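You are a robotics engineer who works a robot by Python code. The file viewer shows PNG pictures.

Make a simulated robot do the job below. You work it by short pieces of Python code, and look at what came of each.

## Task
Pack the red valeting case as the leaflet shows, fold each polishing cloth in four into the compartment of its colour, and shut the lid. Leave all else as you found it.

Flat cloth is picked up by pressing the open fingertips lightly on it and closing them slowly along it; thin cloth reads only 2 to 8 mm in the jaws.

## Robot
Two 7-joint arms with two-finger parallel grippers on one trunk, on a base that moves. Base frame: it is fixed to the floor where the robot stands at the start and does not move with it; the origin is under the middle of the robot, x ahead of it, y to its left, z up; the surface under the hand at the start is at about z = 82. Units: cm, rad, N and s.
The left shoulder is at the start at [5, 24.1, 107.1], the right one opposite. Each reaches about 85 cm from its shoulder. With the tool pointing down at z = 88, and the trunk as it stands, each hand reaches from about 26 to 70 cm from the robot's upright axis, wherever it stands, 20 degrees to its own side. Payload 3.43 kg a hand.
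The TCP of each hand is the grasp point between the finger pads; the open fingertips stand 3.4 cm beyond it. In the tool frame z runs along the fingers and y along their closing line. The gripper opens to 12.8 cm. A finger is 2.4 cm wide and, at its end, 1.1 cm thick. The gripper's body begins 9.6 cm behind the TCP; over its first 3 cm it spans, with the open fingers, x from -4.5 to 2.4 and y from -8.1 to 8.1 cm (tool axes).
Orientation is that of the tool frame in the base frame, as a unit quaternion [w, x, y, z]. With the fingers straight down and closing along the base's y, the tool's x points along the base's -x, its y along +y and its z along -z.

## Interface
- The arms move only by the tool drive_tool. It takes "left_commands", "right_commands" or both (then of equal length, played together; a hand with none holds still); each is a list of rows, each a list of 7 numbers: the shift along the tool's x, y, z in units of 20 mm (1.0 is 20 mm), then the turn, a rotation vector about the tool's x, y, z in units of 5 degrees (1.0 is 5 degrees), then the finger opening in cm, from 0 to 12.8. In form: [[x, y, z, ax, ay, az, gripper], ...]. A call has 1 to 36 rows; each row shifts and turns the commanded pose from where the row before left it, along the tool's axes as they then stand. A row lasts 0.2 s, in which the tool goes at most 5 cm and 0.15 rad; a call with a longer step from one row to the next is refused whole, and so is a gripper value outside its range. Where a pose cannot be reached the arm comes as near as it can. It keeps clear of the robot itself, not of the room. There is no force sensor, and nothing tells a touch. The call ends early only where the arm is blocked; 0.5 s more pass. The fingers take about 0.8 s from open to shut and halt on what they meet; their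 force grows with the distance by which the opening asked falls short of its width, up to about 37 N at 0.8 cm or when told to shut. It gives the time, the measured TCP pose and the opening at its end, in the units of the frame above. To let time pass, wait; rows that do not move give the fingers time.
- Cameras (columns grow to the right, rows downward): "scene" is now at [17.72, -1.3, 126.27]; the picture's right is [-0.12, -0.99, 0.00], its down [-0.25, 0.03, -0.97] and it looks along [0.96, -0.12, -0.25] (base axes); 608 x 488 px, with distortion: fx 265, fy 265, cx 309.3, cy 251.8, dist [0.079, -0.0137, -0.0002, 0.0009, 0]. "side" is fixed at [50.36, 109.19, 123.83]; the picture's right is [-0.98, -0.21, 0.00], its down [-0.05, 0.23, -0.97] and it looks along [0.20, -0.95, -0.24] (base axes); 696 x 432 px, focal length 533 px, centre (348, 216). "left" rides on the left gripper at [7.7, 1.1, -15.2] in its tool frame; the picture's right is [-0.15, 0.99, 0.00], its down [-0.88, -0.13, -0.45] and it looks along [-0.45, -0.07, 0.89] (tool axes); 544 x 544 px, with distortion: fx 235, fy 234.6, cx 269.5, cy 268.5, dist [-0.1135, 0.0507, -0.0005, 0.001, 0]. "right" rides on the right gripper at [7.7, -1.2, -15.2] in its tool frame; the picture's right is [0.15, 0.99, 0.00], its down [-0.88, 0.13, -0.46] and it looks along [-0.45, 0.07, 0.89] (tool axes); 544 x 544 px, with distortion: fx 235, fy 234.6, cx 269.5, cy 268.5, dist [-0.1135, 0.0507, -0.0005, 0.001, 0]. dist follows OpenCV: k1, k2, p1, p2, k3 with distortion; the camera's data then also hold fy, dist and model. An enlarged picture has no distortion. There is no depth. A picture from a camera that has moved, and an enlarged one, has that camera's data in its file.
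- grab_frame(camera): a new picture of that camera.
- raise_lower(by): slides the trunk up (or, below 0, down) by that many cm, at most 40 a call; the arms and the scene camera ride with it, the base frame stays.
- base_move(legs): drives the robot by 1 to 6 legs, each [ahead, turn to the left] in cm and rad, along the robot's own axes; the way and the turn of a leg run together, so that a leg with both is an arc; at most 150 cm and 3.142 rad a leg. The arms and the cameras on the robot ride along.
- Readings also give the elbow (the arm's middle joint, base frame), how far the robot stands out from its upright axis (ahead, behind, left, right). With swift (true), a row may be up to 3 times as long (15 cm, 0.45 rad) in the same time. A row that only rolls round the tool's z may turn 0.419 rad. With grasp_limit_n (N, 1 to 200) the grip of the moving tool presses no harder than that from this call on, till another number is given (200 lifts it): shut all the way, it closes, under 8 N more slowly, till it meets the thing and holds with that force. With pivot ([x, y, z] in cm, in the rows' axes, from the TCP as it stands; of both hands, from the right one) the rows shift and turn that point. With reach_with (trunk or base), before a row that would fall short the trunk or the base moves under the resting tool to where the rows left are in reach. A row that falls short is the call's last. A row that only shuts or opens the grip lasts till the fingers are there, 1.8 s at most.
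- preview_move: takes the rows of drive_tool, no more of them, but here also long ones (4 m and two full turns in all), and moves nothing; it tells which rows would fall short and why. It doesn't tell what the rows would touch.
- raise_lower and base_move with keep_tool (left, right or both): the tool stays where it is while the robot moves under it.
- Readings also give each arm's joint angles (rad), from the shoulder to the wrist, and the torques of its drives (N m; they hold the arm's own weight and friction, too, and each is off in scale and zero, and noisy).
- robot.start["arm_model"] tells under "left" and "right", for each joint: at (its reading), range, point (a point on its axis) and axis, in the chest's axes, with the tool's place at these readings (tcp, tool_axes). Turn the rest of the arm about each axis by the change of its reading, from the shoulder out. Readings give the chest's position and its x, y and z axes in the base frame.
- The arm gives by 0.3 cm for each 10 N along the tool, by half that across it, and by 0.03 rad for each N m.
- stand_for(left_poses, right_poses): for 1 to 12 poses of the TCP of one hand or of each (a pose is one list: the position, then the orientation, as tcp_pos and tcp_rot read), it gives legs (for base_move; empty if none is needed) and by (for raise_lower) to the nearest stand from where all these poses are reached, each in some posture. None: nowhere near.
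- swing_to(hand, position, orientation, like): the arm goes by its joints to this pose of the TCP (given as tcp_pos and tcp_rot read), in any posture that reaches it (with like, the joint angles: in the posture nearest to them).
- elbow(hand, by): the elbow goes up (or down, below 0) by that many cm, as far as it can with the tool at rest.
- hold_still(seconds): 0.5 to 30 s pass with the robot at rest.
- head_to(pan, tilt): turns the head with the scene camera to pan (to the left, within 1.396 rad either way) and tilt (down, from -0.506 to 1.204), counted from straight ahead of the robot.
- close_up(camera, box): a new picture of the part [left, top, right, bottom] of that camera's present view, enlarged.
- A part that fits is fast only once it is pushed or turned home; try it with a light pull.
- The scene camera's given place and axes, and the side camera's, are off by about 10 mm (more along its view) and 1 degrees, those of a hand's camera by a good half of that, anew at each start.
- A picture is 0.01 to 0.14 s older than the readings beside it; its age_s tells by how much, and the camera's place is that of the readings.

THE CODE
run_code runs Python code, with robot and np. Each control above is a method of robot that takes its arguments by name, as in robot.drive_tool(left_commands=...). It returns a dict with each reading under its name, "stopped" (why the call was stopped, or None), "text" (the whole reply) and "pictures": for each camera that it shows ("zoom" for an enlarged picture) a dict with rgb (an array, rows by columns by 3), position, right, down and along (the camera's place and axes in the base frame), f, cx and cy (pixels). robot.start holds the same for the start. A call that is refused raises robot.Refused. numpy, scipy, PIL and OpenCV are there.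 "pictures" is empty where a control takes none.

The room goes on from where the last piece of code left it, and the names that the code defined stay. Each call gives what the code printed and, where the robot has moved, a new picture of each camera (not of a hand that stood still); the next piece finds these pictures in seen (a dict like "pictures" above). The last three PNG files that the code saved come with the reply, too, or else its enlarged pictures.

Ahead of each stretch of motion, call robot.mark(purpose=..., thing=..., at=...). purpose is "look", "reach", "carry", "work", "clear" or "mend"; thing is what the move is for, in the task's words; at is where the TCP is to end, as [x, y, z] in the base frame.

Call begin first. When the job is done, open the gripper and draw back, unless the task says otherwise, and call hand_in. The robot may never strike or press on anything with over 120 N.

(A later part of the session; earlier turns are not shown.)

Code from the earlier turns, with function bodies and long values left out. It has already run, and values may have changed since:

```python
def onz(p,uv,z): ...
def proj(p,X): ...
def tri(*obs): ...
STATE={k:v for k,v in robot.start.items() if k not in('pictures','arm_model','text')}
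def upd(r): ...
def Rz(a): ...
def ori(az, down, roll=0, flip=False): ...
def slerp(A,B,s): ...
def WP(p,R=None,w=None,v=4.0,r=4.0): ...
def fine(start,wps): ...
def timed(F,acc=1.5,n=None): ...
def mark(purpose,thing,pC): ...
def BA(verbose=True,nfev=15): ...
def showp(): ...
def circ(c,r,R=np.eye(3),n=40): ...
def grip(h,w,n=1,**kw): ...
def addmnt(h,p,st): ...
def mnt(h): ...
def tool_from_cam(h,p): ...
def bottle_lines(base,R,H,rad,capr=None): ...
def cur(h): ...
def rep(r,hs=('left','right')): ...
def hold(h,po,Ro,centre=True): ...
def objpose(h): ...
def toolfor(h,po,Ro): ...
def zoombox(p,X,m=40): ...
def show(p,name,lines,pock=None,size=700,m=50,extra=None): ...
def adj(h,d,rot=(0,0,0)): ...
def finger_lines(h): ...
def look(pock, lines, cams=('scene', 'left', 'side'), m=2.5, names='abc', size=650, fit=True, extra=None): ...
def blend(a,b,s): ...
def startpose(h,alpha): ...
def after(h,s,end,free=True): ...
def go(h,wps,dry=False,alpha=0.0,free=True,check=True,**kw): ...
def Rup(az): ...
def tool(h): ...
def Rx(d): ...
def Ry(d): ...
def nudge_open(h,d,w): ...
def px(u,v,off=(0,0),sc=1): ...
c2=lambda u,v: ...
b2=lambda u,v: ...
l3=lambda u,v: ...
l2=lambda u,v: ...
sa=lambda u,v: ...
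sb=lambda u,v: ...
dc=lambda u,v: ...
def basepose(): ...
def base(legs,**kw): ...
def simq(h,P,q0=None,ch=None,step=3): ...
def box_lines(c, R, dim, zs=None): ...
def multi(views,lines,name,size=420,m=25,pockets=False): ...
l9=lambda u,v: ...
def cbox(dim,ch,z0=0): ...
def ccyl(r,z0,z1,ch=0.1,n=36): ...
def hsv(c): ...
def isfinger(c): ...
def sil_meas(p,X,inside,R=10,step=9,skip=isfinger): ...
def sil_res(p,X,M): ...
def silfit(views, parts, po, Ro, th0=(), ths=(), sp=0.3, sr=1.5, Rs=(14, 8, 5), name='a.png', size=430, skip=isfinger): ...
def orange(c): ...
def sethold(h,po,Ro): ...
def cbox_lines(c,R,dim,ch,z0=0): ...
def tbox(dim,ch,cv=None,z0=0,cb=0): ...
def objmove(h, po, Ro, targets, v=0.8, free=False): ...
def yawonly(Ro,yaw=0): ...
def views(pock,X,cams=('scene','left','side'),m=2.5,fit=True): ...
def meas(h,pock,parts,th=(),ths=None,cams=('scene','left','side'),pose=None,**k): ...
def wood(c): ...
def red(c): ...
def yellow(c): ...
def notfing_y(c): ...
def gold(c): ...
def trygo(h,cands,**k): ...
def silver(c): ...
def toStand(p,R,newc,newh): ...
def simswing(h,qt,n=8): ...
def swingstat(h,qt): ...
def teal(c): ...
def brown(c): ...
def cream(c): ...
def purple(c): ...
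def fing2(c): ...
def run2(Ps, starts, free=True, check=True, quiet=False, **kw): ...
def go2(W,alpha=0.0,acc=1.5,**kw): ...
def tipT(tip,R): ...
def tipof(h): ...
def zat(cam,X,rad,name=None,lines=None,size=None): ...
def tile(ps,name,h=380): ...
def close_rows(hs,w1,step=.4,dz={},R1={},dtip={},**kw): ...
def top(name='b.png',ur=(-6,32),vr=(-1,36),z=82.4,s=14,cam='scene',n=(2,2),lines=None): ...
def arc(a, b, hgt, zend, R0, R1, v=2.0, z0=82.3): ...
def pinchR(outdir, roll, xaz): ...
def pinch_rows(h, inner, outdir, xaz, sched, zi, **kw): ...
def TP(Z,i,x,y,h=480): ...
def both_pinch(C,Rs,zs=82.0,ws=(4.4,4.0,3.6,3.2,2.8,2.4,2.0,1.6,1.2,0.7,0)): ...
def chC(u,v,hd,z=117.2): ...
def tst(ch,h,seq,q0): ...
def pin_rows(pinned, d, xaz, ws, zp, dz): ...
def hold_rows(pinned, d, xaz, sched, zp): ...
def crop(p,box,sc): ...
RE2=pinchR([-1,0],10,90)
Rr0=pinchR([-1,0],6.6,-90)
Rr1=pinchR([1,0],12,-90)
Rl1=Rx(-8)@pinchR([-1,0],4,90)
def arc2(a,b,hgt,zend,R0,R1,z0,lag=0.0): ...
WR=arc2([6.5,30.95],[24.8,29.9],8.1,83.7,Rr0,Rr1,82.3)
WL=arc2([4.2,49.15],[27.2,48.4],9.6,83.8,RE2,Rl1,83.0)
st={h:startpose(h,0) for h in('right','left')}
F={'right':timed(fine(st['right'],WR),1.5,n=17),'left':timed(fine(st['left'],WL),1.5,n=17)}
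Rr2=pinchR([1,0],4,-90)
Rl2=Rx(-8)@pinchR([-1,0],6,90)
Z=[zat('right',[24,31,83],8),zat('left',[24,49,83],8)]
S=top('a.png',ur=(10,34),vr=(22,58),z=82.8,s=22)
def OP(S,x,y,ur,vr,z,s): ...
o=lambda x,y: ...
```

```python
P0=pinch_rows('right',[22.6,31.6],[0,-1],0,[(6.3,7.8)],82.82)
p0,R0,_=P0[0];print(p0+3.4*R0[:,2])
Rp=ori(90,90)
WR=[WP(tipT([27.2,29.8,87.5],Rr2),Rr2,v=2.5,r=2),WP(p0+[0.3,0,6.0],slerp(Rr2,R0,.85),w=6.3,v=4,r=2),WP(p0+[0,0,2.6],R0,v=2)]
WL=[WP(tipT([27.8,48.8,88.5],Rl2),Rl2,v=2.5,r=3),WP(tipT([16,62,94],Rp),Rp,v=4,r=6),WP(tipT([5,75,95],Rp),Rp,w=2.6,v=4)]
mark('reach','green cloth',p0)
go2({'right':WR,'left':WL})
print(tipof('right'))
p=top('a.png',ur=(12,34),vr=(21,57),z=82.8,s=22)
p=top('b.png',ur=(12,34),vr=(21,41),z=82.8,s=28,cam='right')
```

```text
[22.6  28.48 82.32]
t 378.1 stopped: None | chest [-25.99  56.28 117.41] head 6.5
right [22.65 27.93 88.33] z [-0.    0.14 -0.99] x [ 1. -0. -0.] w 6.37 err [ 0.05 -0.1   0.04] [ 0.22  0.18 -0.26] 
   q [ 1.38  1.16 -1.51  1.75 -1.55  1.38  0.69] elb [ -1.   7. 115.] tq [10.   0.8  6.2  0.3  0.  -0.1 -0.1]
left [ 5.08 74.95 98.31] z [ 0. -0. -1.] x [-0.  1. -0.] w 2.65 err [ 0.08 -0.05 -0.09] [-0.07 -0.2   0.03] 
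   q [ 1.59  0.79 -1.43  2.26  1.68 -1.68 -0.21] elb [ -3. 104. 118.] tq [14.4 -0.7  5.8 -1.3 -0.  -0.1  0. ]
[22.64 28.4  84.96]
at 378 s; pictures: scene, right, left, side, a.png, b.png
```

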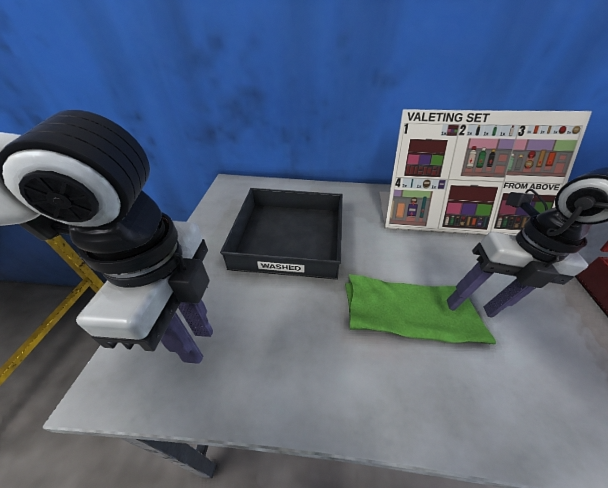

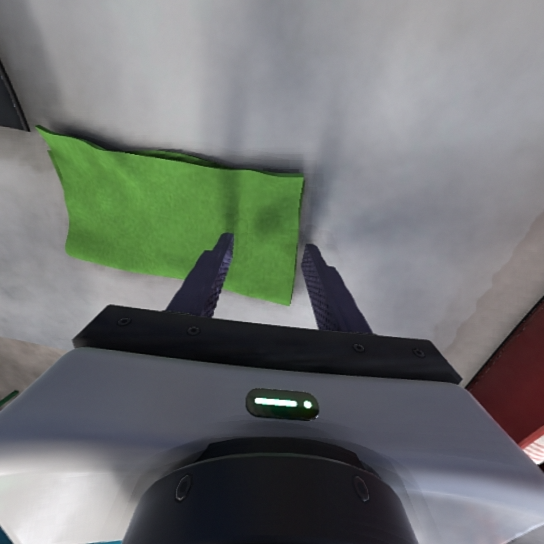

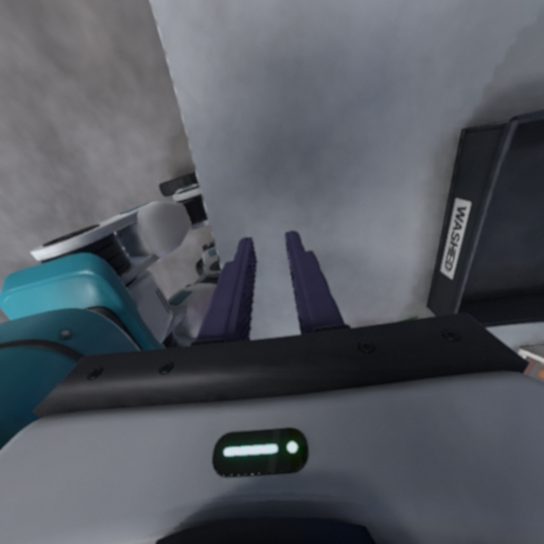

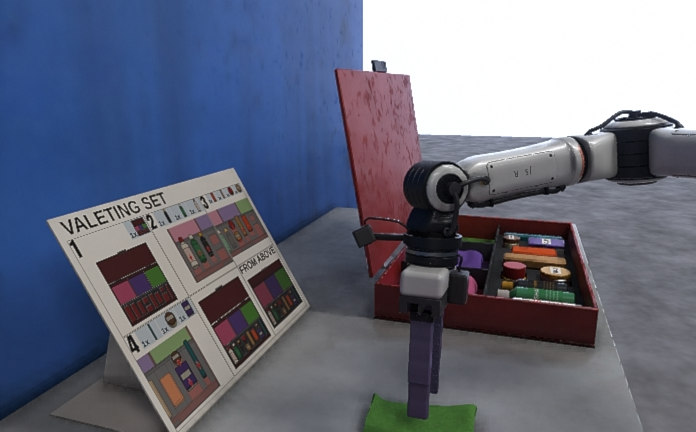

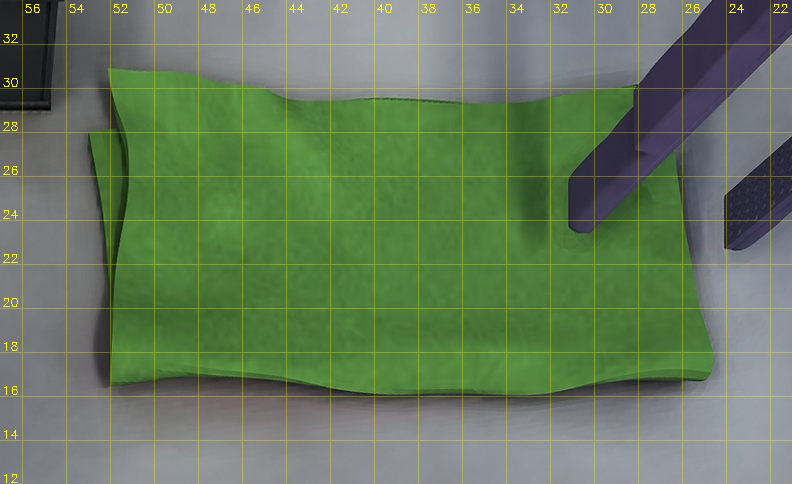

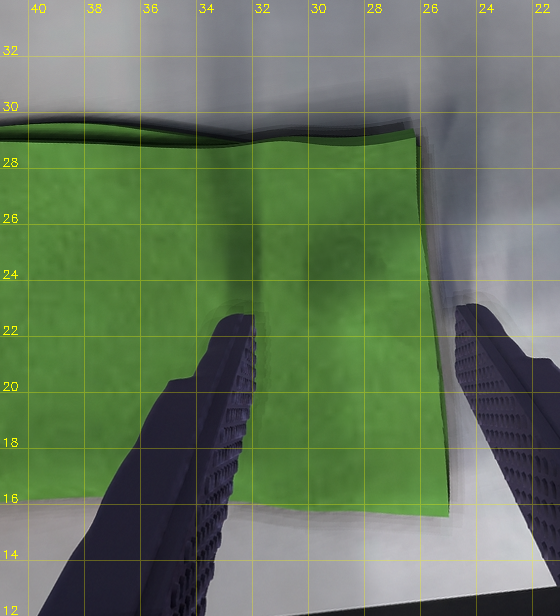

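```python
P0=pinch_rows('right',[22.6,31.3],[0,-1],0,[(6.4,7.7)],82.82)
p0,R0,_=P0[0]
go('right',[WP(p0,R0,w=6.4,v=1.2)],free=False)
SCH3=[(5.9,8.3),(5.4,9),(4.9,9.7),(4.4,10.6),(3.9,11.7),(3.4,13),(2.9,14.5),(2.4,15.8),(1.9,16.5),(1.4,17.1),(0.8,17.7),(0,18.3)]
P=pinch_rows('right',[22.6,31.3],[0,-1],0,SCH3,82.82)
mark('work','green cloth',[22.6,47.2,88])
r=run2({'right':P},{'right':startpose('right',0)},free=False)
tile([zat('right',[22.6,30,83.5],8),zat('scene',[22.6,30,83.5],8),zat('side',[22.6,30,85],4)],'b.png',h=480)
p=top('a.png',ur=(12,34),vr=(21,57),z=82.8,s=22)
```

```text
t 379.0 stopped: None | chest [-26.14  56.28 117.48] head 6.5
right [22.53 27.68 85.88] z [-0.    0.13 -0.99] x [ 1.  0. -0.] w 6.37 err [-0.07 -0.    0.19] [-0.27  0.26  0.13] 
   q [ 1.34  1.15 -1.53  1.73 -1.59  1.33  0.68] elb [ -2.   7. 114.] tq [ 8.8 -0.3  5.   0.2 -0.2 -0.5 -0.1]
t 381.8 stopped: None | chest [-26.03  56.08 117.61] head 6.5
right [22.65 29.82 85.83] z [ 0.    0.31 -0.95] x [1. 0. 0.] w 1.1 err [0.05 0.03 0.11] [-0.02 -0.24  0.07] 
   q [ 1.29  1.18 -1.51  1.7  -1.43  1.2   0.56] elb [ -2.   6. 114.] tq [ 7.4  0.8  5.2 -0.2  0.2 -0.3 -0.1]
at 382 s; pictures: scene, right, side, b.png, a.png
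```

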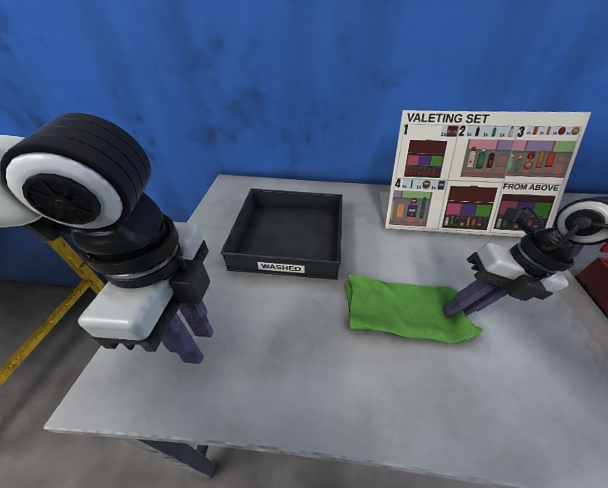

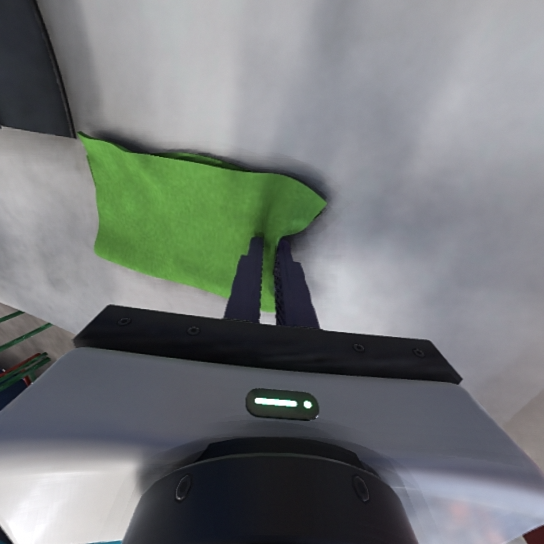

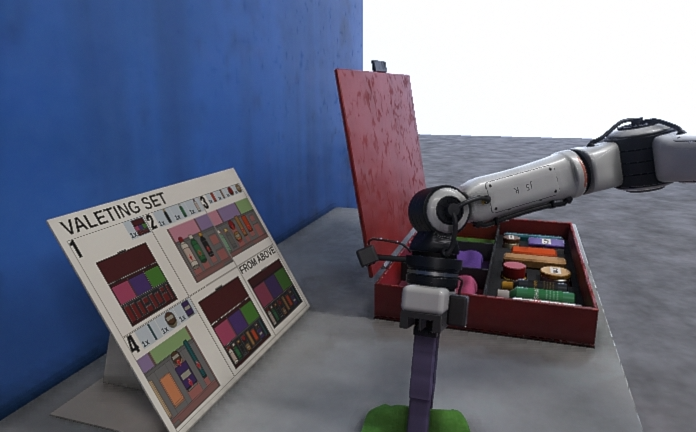

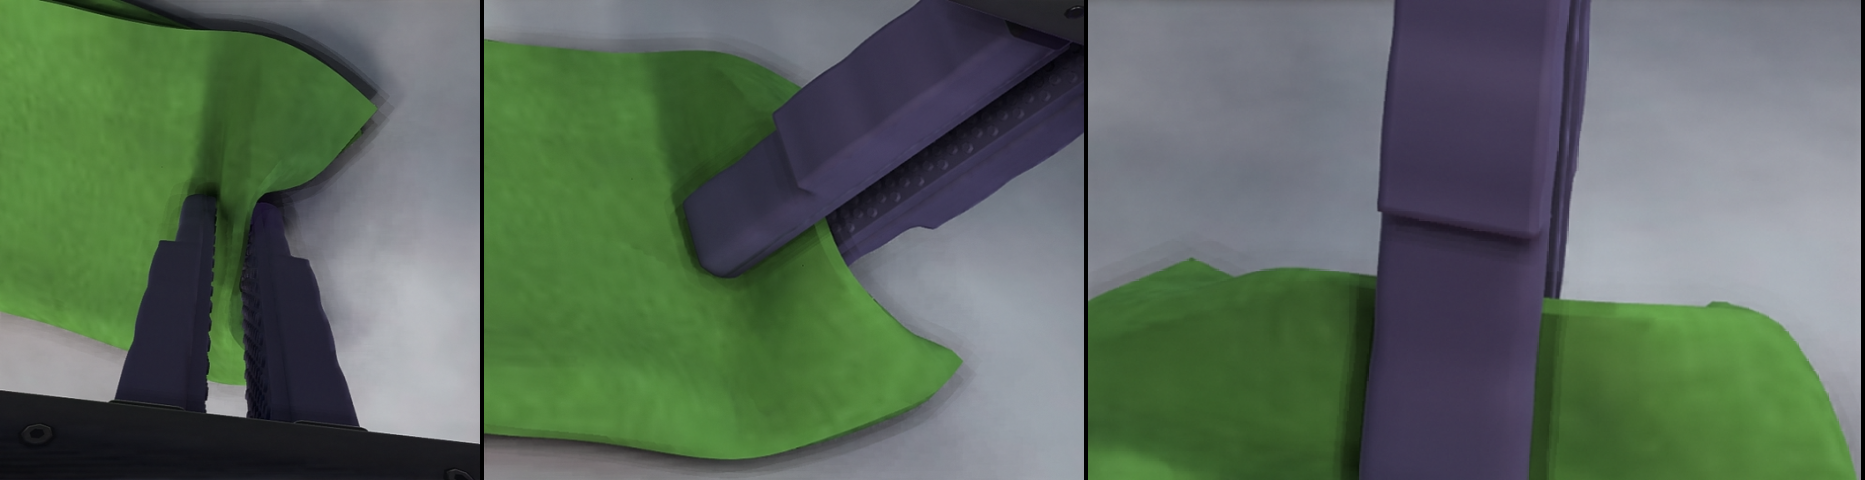

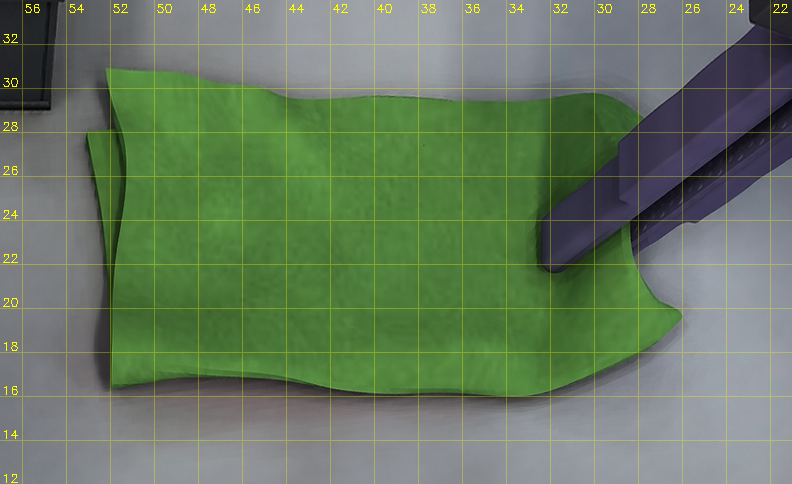

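```python
R0=pinchR([0,-1],18.3,0);R1=pinchR([0,1],13,0)
go('right',arc([22.6,30.9],[22.95,46.8],7.2,84.7,R0,R1,z0=82.6))
p=top('b.png',ur=(12,34),vr=(35,57),z=83.4,s=26,cam='right')
tile([zat('right',[23,46,84],9),zat('scene',[23,46,83.5],9)],'a.png',h=520)
```

```text
t 384.8 stopped: None | chest [-26.17  56.18 117.24] head 6.5
right [23.14 47.53 88.02] z [ 0.   -0.23 -0.97] x [ 1. -0.  0.] w 0.77 err [ 0.19 -0.03  0.01] [-0.07 -0.23 -0.11] 
   q [ 1.5   0.42 -1.68  1.54 -1.7   1.65  1.25] elb [ 12.  25. 115.] tq [12.6 -1.2  5.2  0.2 -0.2 -0.2 -0. ]
at 385 s; pictures: scene, right, side, b.png, a.png
```

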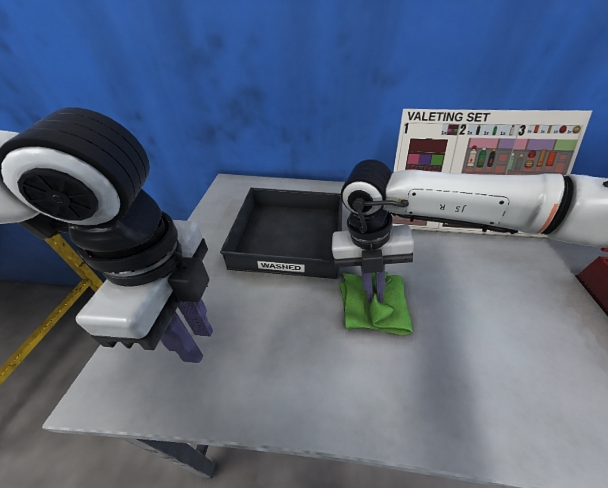

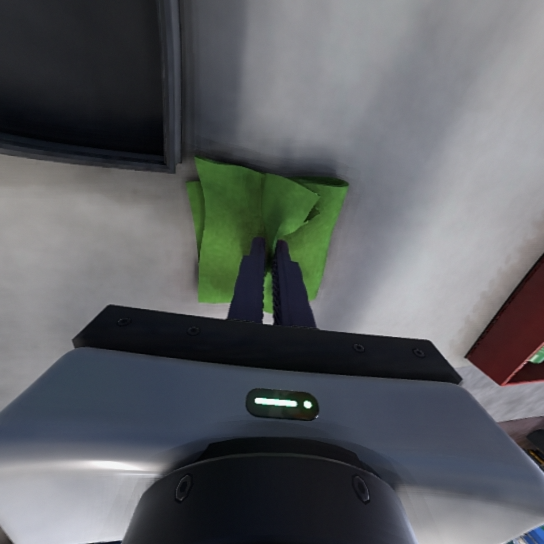

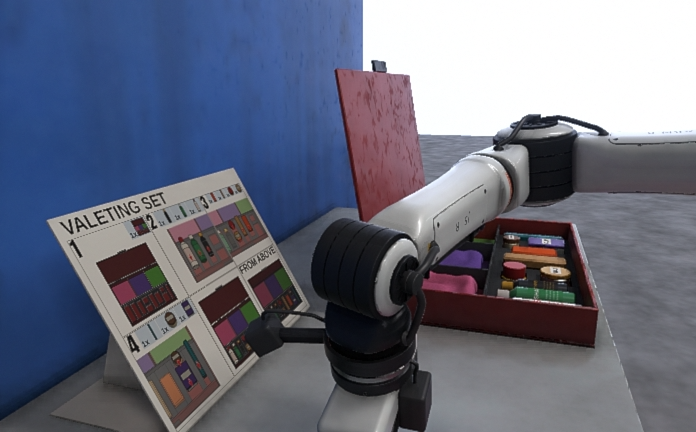

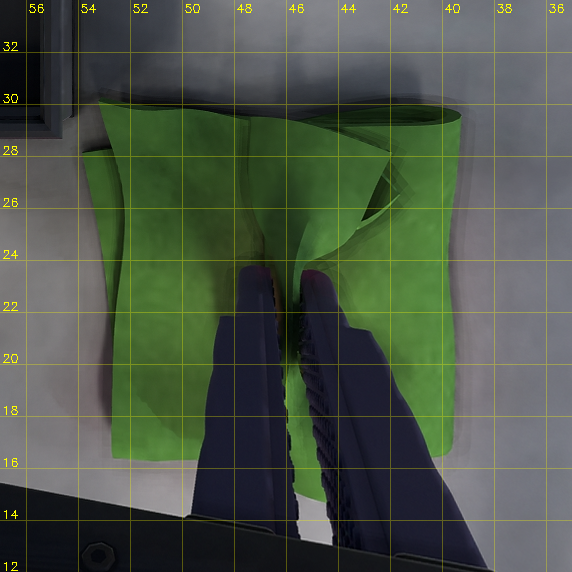

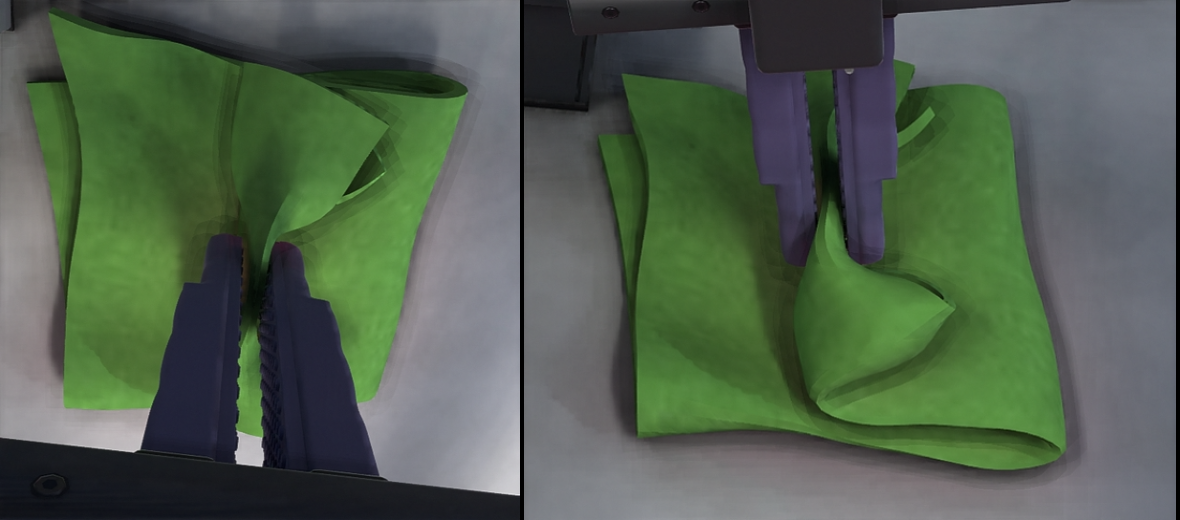

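```python
RF2=pinchR([0,1],4,0)
mark('clear','green cloth',[23,50.6,88.3])
go('right',[WP(tipT([22.95,50.2,84.9],RF2),RF2,w=7.4,v=0.9)])
p=top('b.png',ur=(12,34),vr=(35,57),z=83.6,s=26,cam='right')
tile([zat('right',[23,47,84],9),zat('scene',[23,47,83.5],9)],'a.png',h=520)
```

```text
t 386.3 stopped: None | chest [-26.17  56.16 117.24] head 6.5
right [22.68 50.45 88.13] z [-0.   -0.07 -1.  ] x [ 1. -0. -0.] w 7.35 err [-0.27  0.01 -0.16] [-0.04  0.06 -0.06] 
   q [ 1.48  0.45 -1.62  1.58 -1.68  1.55  1.25] elb [ 11.  25. 115.] tq [13.2 -1.3  6.5 -0.1 -0.1 -0.1 -0.1]
at 386 s; pictures: scene, right, side, b.png, a.png
```

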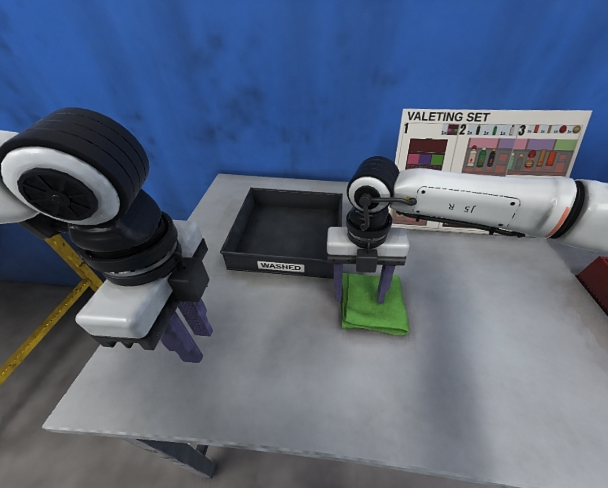

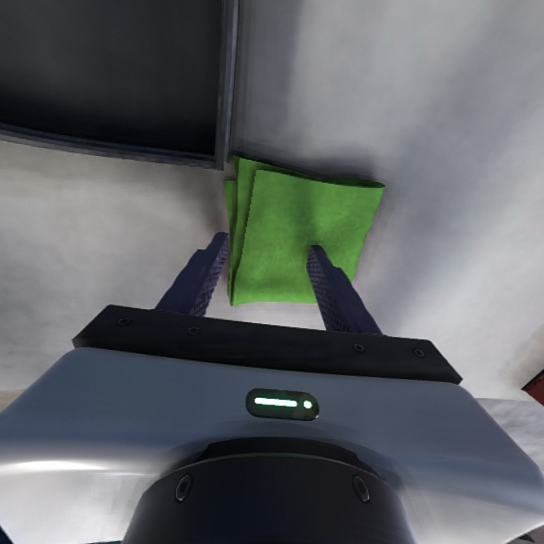

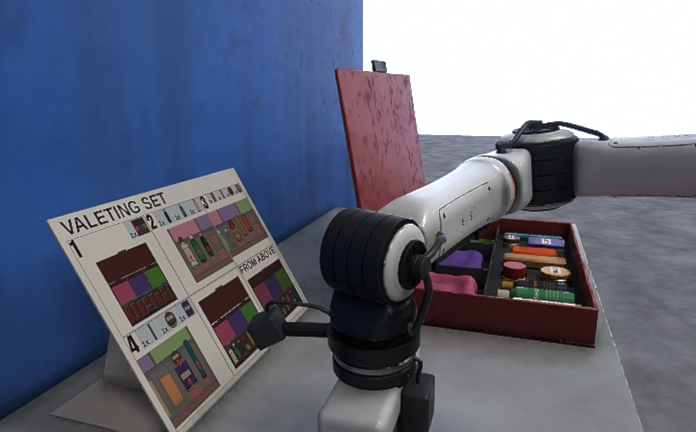

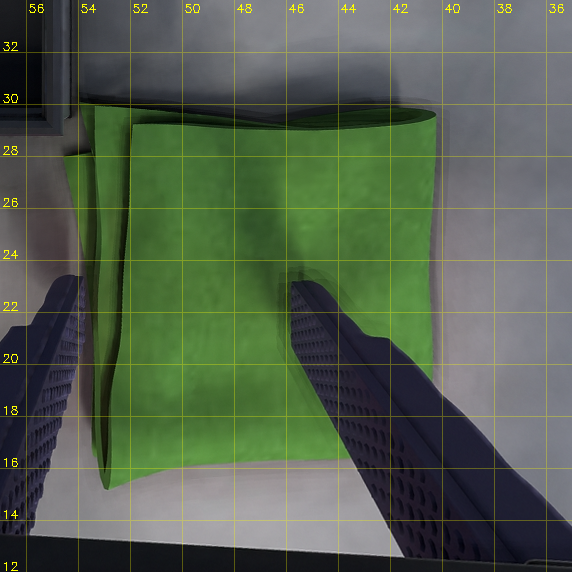

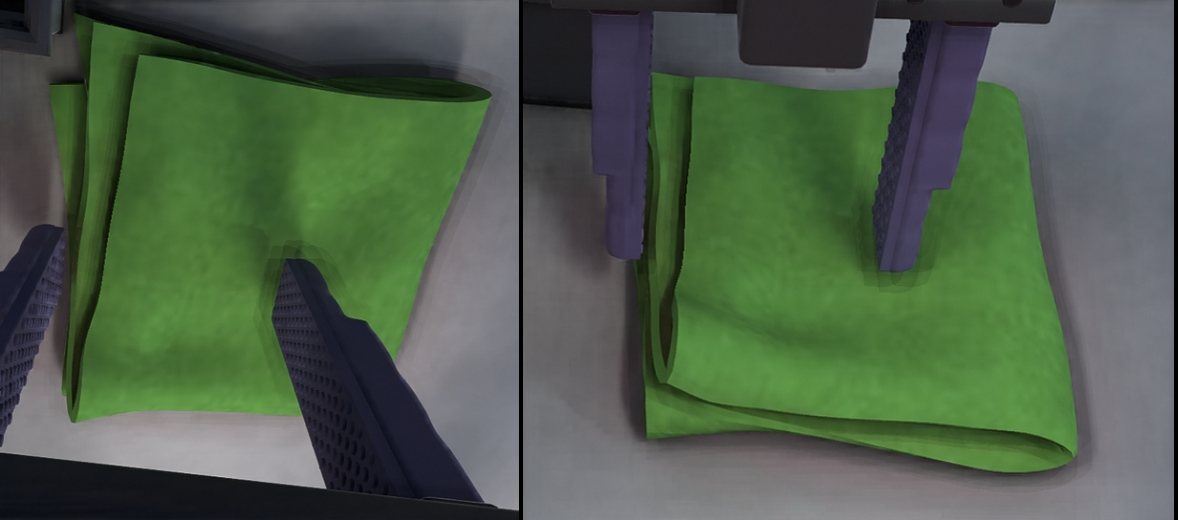

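```python
P0=pinch_rows('right',[22.9,44.55],[0,-1],0,[(5.2,18)],84.75)
p0,R0,_=P0[0];tp=p0+3.4*R0[:,2]
mark('reach','green cloth',p0)
go('right',[WP(tipT([22.9,49.9,88.0],RF2),RF2,v=2.5,r=2),WP(tipT([22.9,tp[1]-.2,88.2],R0),R0,w=5.2,v=3,r=3),WP(p0,R0,w=5.2,v=1.3)])
print(tipof('right'))
p=top('b.png',ur=(12,34),vr=(35,57),z=83.6,s=26,cam='right')
```

```text
t 388.6 stopped: None | chest [-26.15  56.17 117.24] head 6.5
right [22.88 41.18 86.86] z [-0.    0.31 -0.95] x [ 1. -0. -0.] w 5.21 err [-0.02  0.13 -0.15] [ 0.05  0.19 -0.02] 
   q [ 1.3   0.94 -1.47  1.76 -1.55  1.24  0.89] elb [  3.  11. 112.] tq [11.   0.   6.1  0.8  0.1 -0.4 -0. ]
[22.87 42.23 83.63]
at 389 s; pictures: scene, right, side, b.png
```

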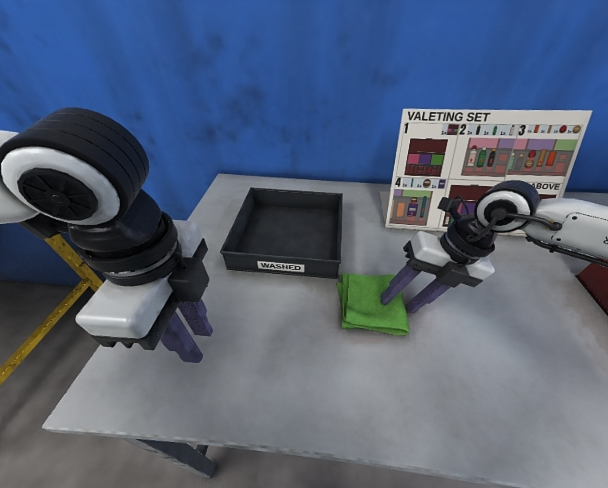

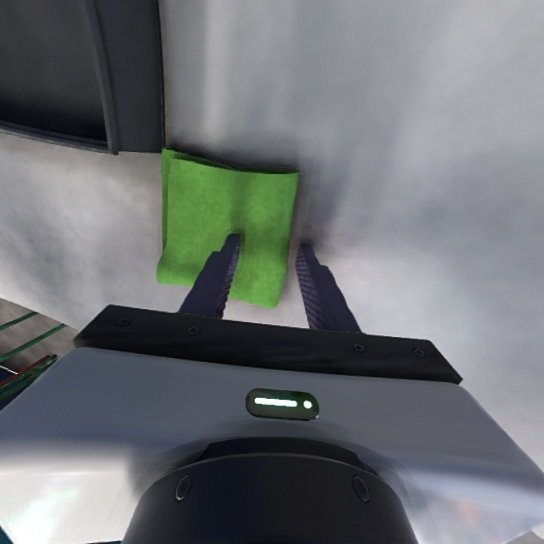

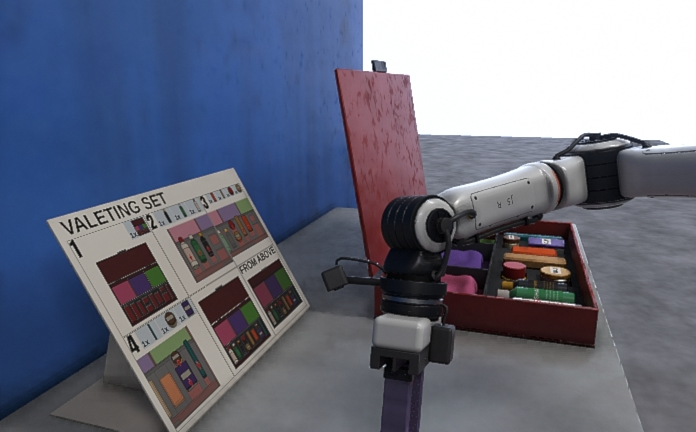

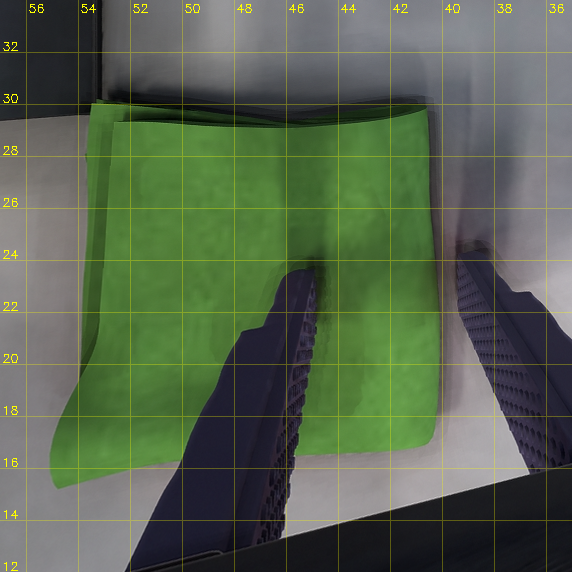

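```python
P=pinch_rows('right',[22.9,44.6],[0,-1],0,[(5.1,18.5)],84.2)+pinch_rows('right',[22.9,44.6],[0,-1],0,[(4.7,19.5),(4.2,21),(3.8,22.6),(3.4,24.5),(3.0,26.5),(2.6,28),(2.2,29),(1.7,29.6),(1.2,30.2),(0,30.8)],84.05)
mark('work','green cloth',P[-1][0])
r=run2({'right':P},{'right':startpose('right',0)},free=False)
tile([zat('right',[23,44,84.5],8),zat('scene',[23,45,84],8)],'b.png',h=520)
HG=np.array([36.8,0,89.0])
def lidR(th,yaw,pitch=0,out=True):
    # th: lid angle from shut (deg). tool points to -v, x radial (out or in), yawed toward +u by yaw, pitched down
    t=np.radians(th);rad=np.array([-np.cos(t),0,np.sin(t)]);z=np.array([0,-1.,0]);x=rad if out else -rad
    R=np.array([x,np.cross(z,x),z]).T
    return Rz(np.radians(yaw))@Rx(pitch)@R
def lidP(th,r,v,off=0.5):
    t=np.radians(th);return HG+r*np.array([-np.cos(t),0,np.sin(t)])+off*np.array([np.sin(t),0,np.cos(t)])+[0,v,0]
print(lidR(100,15,5)[:,2])
ch=chC(-26,10,-3)
tst(ch,'right',[('carry',[22,-20,104],pinchR([-1,0],30,-90)),('comp',[33.9,-47.7,96.8],pinchR([-1,0],35,-90)),('comp2',[22,-47.7,85.2],pinchR([-1,0],10,-90))],[1.6,1.3,-1.4,1.9,-1.5,1.4,2.0])
for out in (True,False):
    print('out',out)
    tst(ch,'left',[('park',[8,24,95],ori(80,90))]+[('pre',lidP(100,31,6),lidR(100,18,0,out))]+[(str(th),lidP(th,31,-3),lidR(th,y,pt,out)) for th,y,pt in((100,16,0),(80,10,0),(60,8,3),(40,8,5),(20,8,8),(3,8,10))],STATE['left_joint angles'])
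```

```text
t 391.6 stopped: None | chest [-26.03  56.14 117.63] head 6.5
right [22.83 42.42 86.51] z [ 0.    0.51 -0.86] x [1. 0. 0.] w 1.06 err [-0.07 -0.09  0.07] [-0.25 -0.11  0.16] 
   q [ 1.19  1.   -1.42  1.73 -1.39  1.06  0.7 ] elb [  1.  10. 111.] tq [11.1  0.5  6.4  0.8  0.4 -0.5 -0.1]
[ 0.26 -0.96 -0.09]
carry      [ 1.73  1.16 -1.38  2.14 -1.76  1.5   2.49] e 0.0 elb [-10. -43. 120.]
comp       [ 1.49  1.22 -1.39  1.2  -1.58  1.05  1.48] e 0.0 elb [-11. -43. 117.]
comp2      [ 1.36  1.25 -1.46  1.24 -1.59  1.29  1.5 ] e 0.0 elb [-12. -44. 115.]
out True
park       [ 1.66  0.81 -1.49  2.25  1.71 -1.65 -0.24] e 0.0 elb [  4.  54. 119.]
pre        [ 1.9   0.48 -2.15  1.09  0.71  0.75 -1.73] e 0.0 elb [  8.  45. 125.]
100        [ 1.72  0.31 -1.81  0.95  0.32  0.63 -1.52] e 0.0 elb [ 10.  40. 121.]
80         [ 1.63  0.55 -1.59  1.46  0.01  0.44 -1.7 ] e 0.0 elb [  8.  47. 119.]
60         [ 1.56  0.71 -1.55  1.89 -0.34  0.22 -1.77] e 0.0 elb [  6.  51. 117.]
40         [ 1.5   0.78 -1.69  2.19 -0.74 -0.04 -1.84] e 0.0 elb [  5.  53. 115.]
20         [ 1.47  0.73 -2.    2.28 -0.99 -0.3  -2.14] e 0.0 elb [  5.  52. 114.]
3          [ 1.24  0.68 -2.05  2.16 -1.23 -0.35 -2.42] e 0.0 elb [  5.  51. 108.]
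out False
park       [ 1.66  0.81 -1.49  2.25  1.71 -1.65 -0.24] e 0.0 elb [  4.  54. 119.]
pre        [ 1.23  0.4  -0.76  1.1   2.13 -0.85 -0.85] e 0.0 elb [  9.  43. 109.]
100        [ 1.23  0.13 -0.62  0.95  1.88 -0.88 -0.83] e 0.0 elb [ 10.  35. 108.]
80         [ 1.03  0.25 -0.59  1.46  1.74 -0.88 -0.89] e 0.0 elb [  7.  39. 103.]
60         [ 0.86  0.38 -0.63  1.89  1.56 -0.83 -0.96] e 0.0 elb [ 4. 43. 99.]
40         [ 0.64  0.51 -0.73  2.19  1.34 -0.72 -1.17] e 0.0 elb [-1. 47. 96.]
20         [ 0.45  0.62 -0.91  2.28  1.16 -0.54 -1.57] e 0.0 elb [-6. 50. 94.]
3          [ 0.49  0.72 -1.22  2.16  1.16 -0.25 -1.98] e 0.0 elb [-7. 52. 96.]
at 392 s; pictures: scene, right, side, b.png
```

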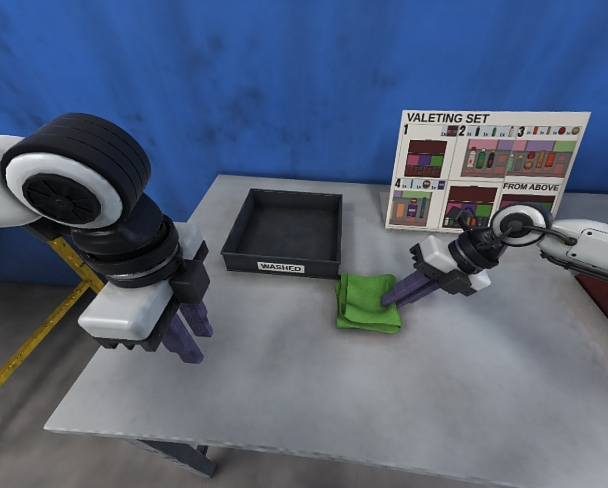

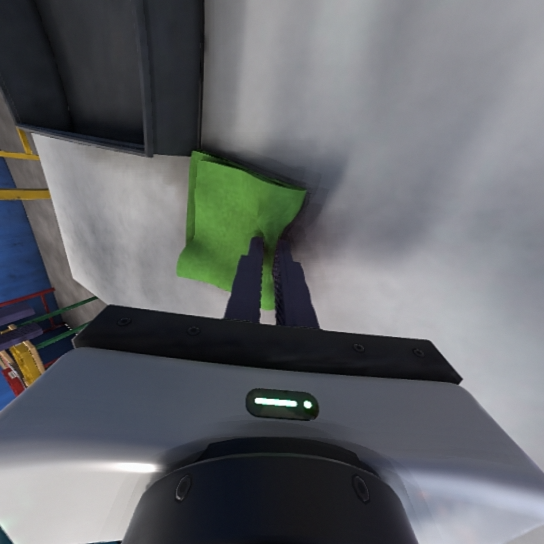

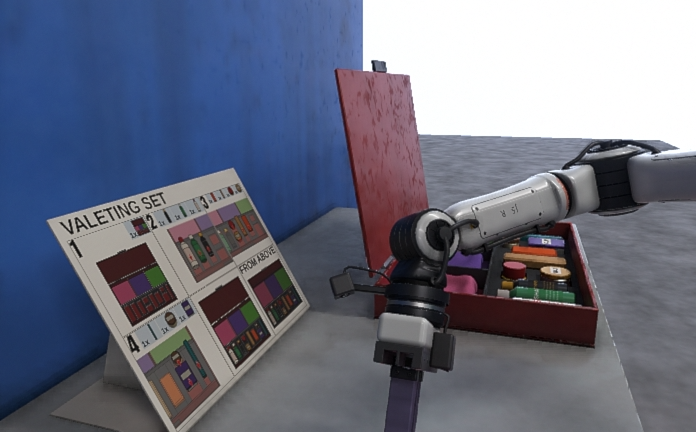

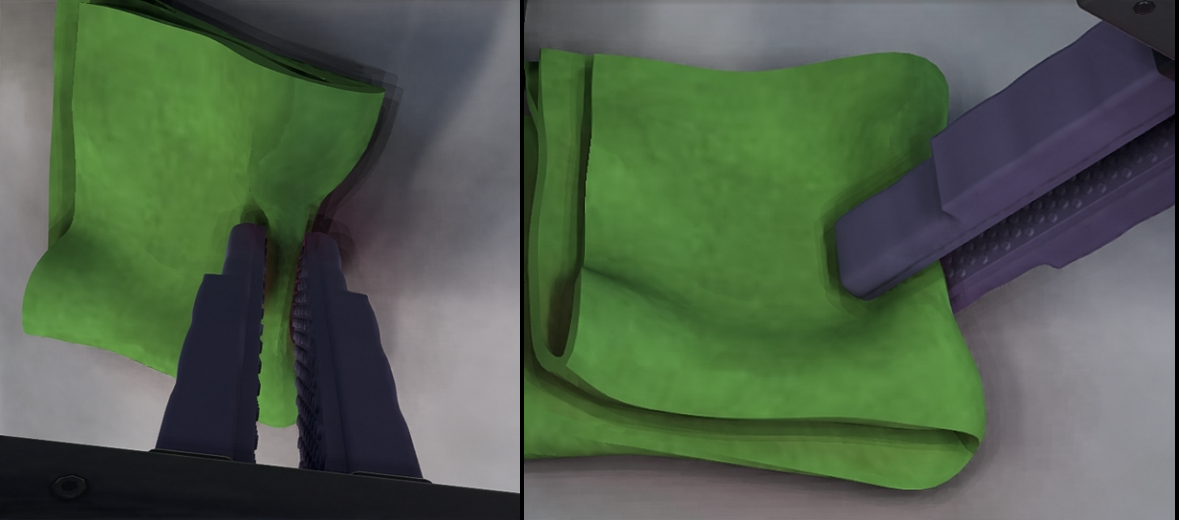

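```python
Ra=pinchR([0,-1],30,0);Rb=pinchR([-0.5,-0.87],26,-30);Rk=Rz(np.radians(9.5))@pinchR([-1,0],28,-90)
mark('carry','green cloth',[21.5,-47.7,88.5])
go('right',[WP(tipT([22.9,44.3,91],Ra),Ra,v=2.2),WP(tipT([21,38,101],Rb),Rb,v=3,r=5),WP(tipT([18,27,105],Rk),Rk,v=3)])
t=tipof('right')
Z=[zat('right',t+[0,0,-7],12),zat('scene',t+[0,0,-7],13),zat('side',t+[0,0,-7],11)]
tile(Z,'b.png',h=480)
```

```text
t 395.8 stopped: None | chest [-26.03  56.14 117.63] head 6.5
right [ 16.65  26.56 108.16] z [ 0.46  0.08 -0.88] x [ 0.17 -0.99 -0.  ] w 0.92 err [ 0.22 -0.17  0.16] [0.01 0.06 0.14] 
   q [ 1.6   1.53 -1.13  2.33 -1.58  1.55  2.32] elb [-12.   3. 119.] tq [ 5.5 -1.8  5.1 -2.6 -0.5 -0.4 -0.1]
at 396 s; pictures: scene, right, side, b.png
```

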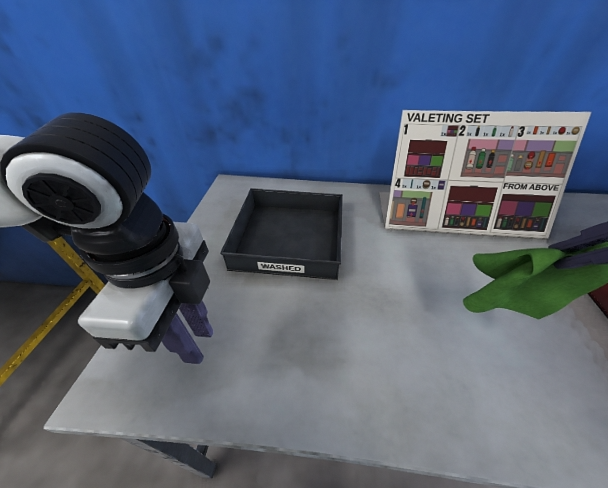

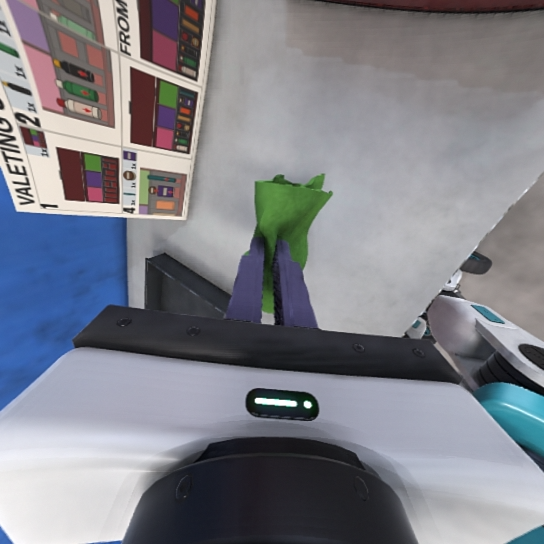

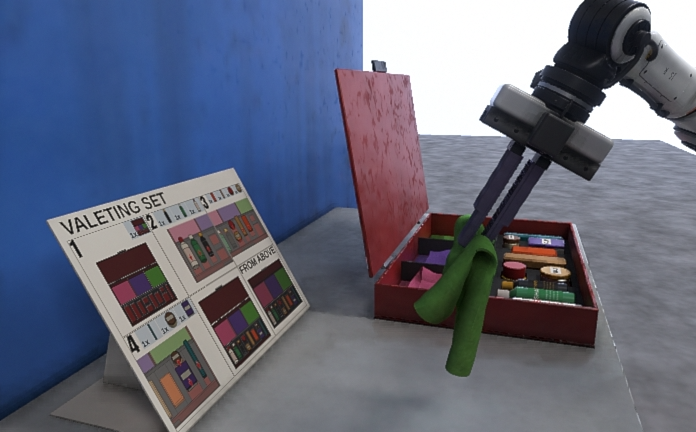

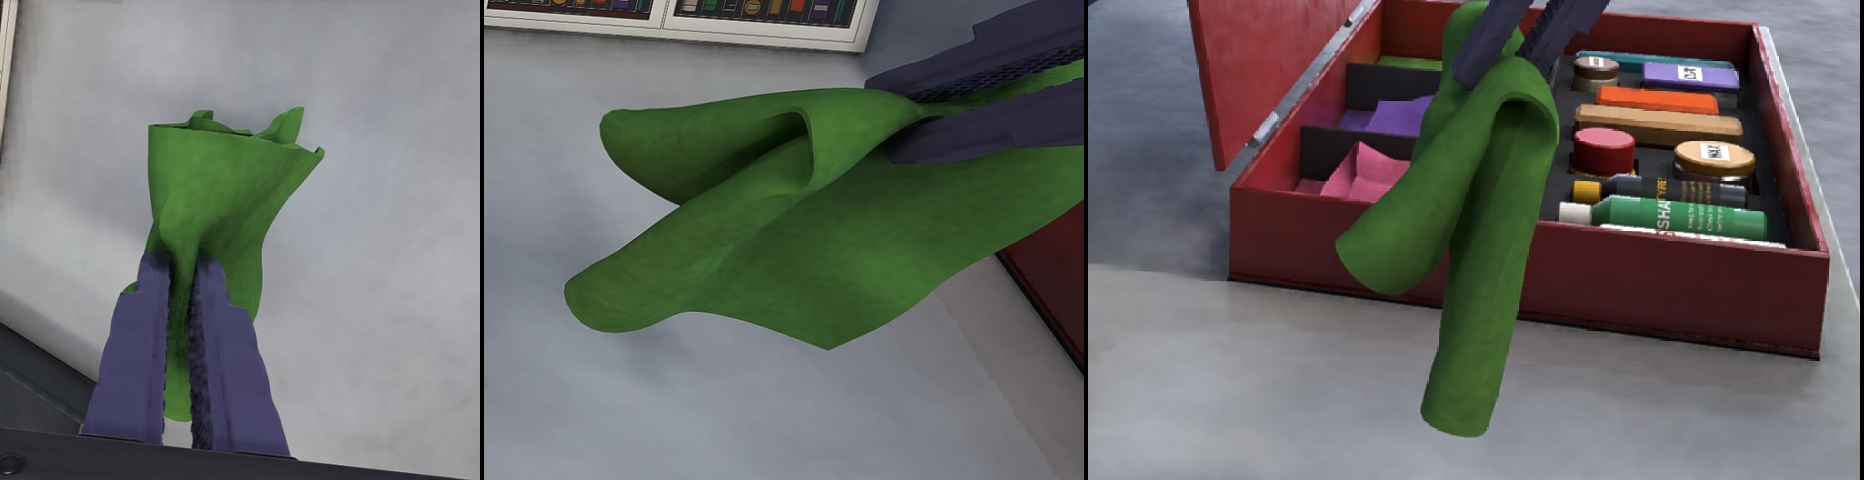

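```python
print(tri(TP(Z,1,590,322),TP(Z,2,1455,432)))
u,v,hd=basepose()
base([[0,np.radians(89.0-hd)]])
u,v,hd=basepose();print(u,v,hd,STATE['right_width'])
L=v-10.0;need=np.degrees(np.arctan2(L,u+26.3))  # mean heading that ends at u=-26.3 when backing
corr_=float(np.clip(2*(need-hd),-6,6));print(need,corr_)
base([[-L,np.radians(corr_)],[0,np.radians(-4.5-(hd+corr_))]])
print(basepose(),tipof('right'),STATE['right_width'])
```

```text
(array([18.01, 32.25, 91.63]), [0.22, 0.22])
t 400.7 stopped: None | chest [-26.01  56.15 117.63] head 86.9
left [-39.21  90.03  98.32] z [ 0.  0. -1.] x [-0.99  0.17 -0.  ] w 2.65  
   q [ 1.59  0.79 -1.43  2.26  1.68 -1.68 -0.21] elb [-69.  87. 118.] tq [14.1 -1.   5.9 -1.4 -0.  -0.1  0. ]
[42.1, 28.0, 50.9, 61.3]
-26.007669468484572 56.14521357679291 86.86271686651163 0.9
89.63703534294092 5.548636952858573
t 407.5 stopped: None | chest [-26.44   8.28 117.65] head -4.0
left [ 7.61 21.14 98.19] z [ 0. -0. -1.] x [ 0.18  0.98 -0.  ] w 2.65  
   q [ 1.59  0.79 -1.43  2.26  1.68 -1.68 -0.21] elb [  5.  51. 118.] tq [13.2 -0.1  6.1 -0.5 -0.1 -0.  -0. ]
[42.0, 28.0, 50.9, 61.3]
(np.float64(-26.436751712348297), np.float64(8.27821462732877), np.float64(-4.008389441236939)) [ 11.65 -28.67 105.01] 0.87
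at 408 s; pictures: scene, right, left, side
```

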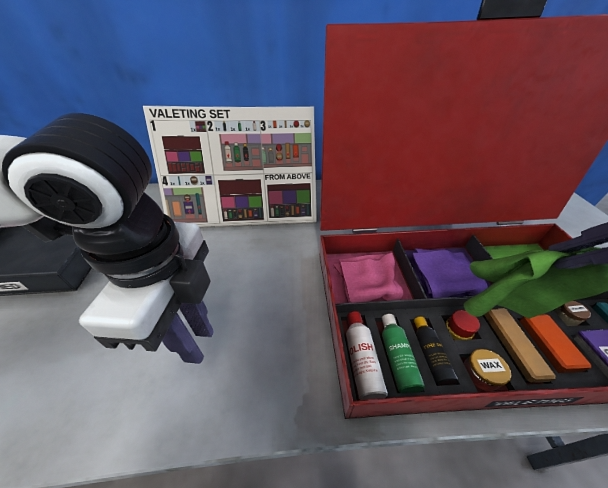

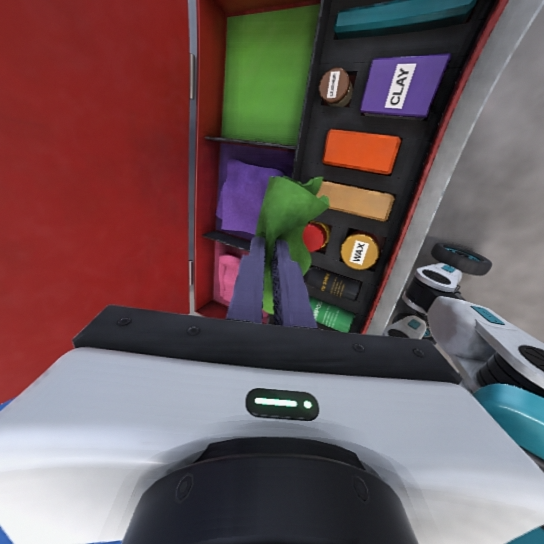

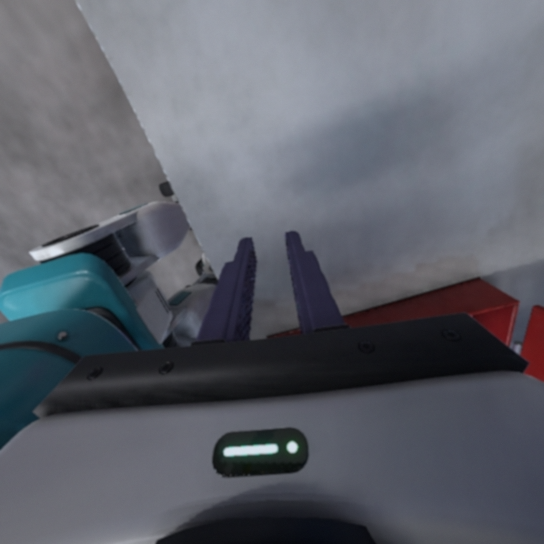

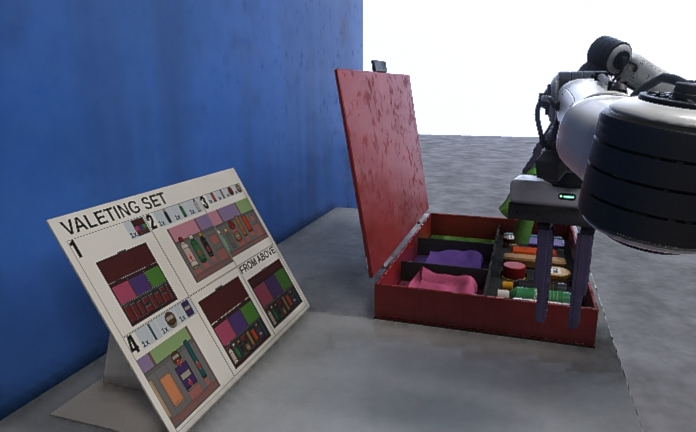

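```python
Rc=pinchR([-1,0],35,-90)
w=[WP(tipT([29.5,-46.8,103.8],Rc),Rc,v=3,r=3),WP(tipT([31.8,-47.7,100.5],Rc),Rc,v=1.5)]
go('right',w)
upd(robot.head_to(pan=-0.45,tilt=0.66))
t=tipof('right');print(t)
Z=[zat('right',t+[0,0,-8],13),zat('scene',t+[-3,0,-9],14)]
tile(Z,'b.png',h=560)
```

```text
t 411.7 stopped: None | chest [-26.44   8.3  117.68] head -3.9
right [ 29.81 -47.67 103.18] z [ 0.57 -0.   -0.82] x [ 0. -1.  0.] w 0.86 err [-0.04  0.03 -0.1 ] [-0.13  0.29  0.08] 
   q [ 1.45  1.23 -1.23  1.31 -1.67  1.17  1.56] elb [-13. -46. 117.] tq [10.2  0.7  6.8  0.5 -0.1 -0.9 -0.1]
[ 31.74 -47.7  100.41]
at 413 s; pictures: scene, right, side, b.png
```

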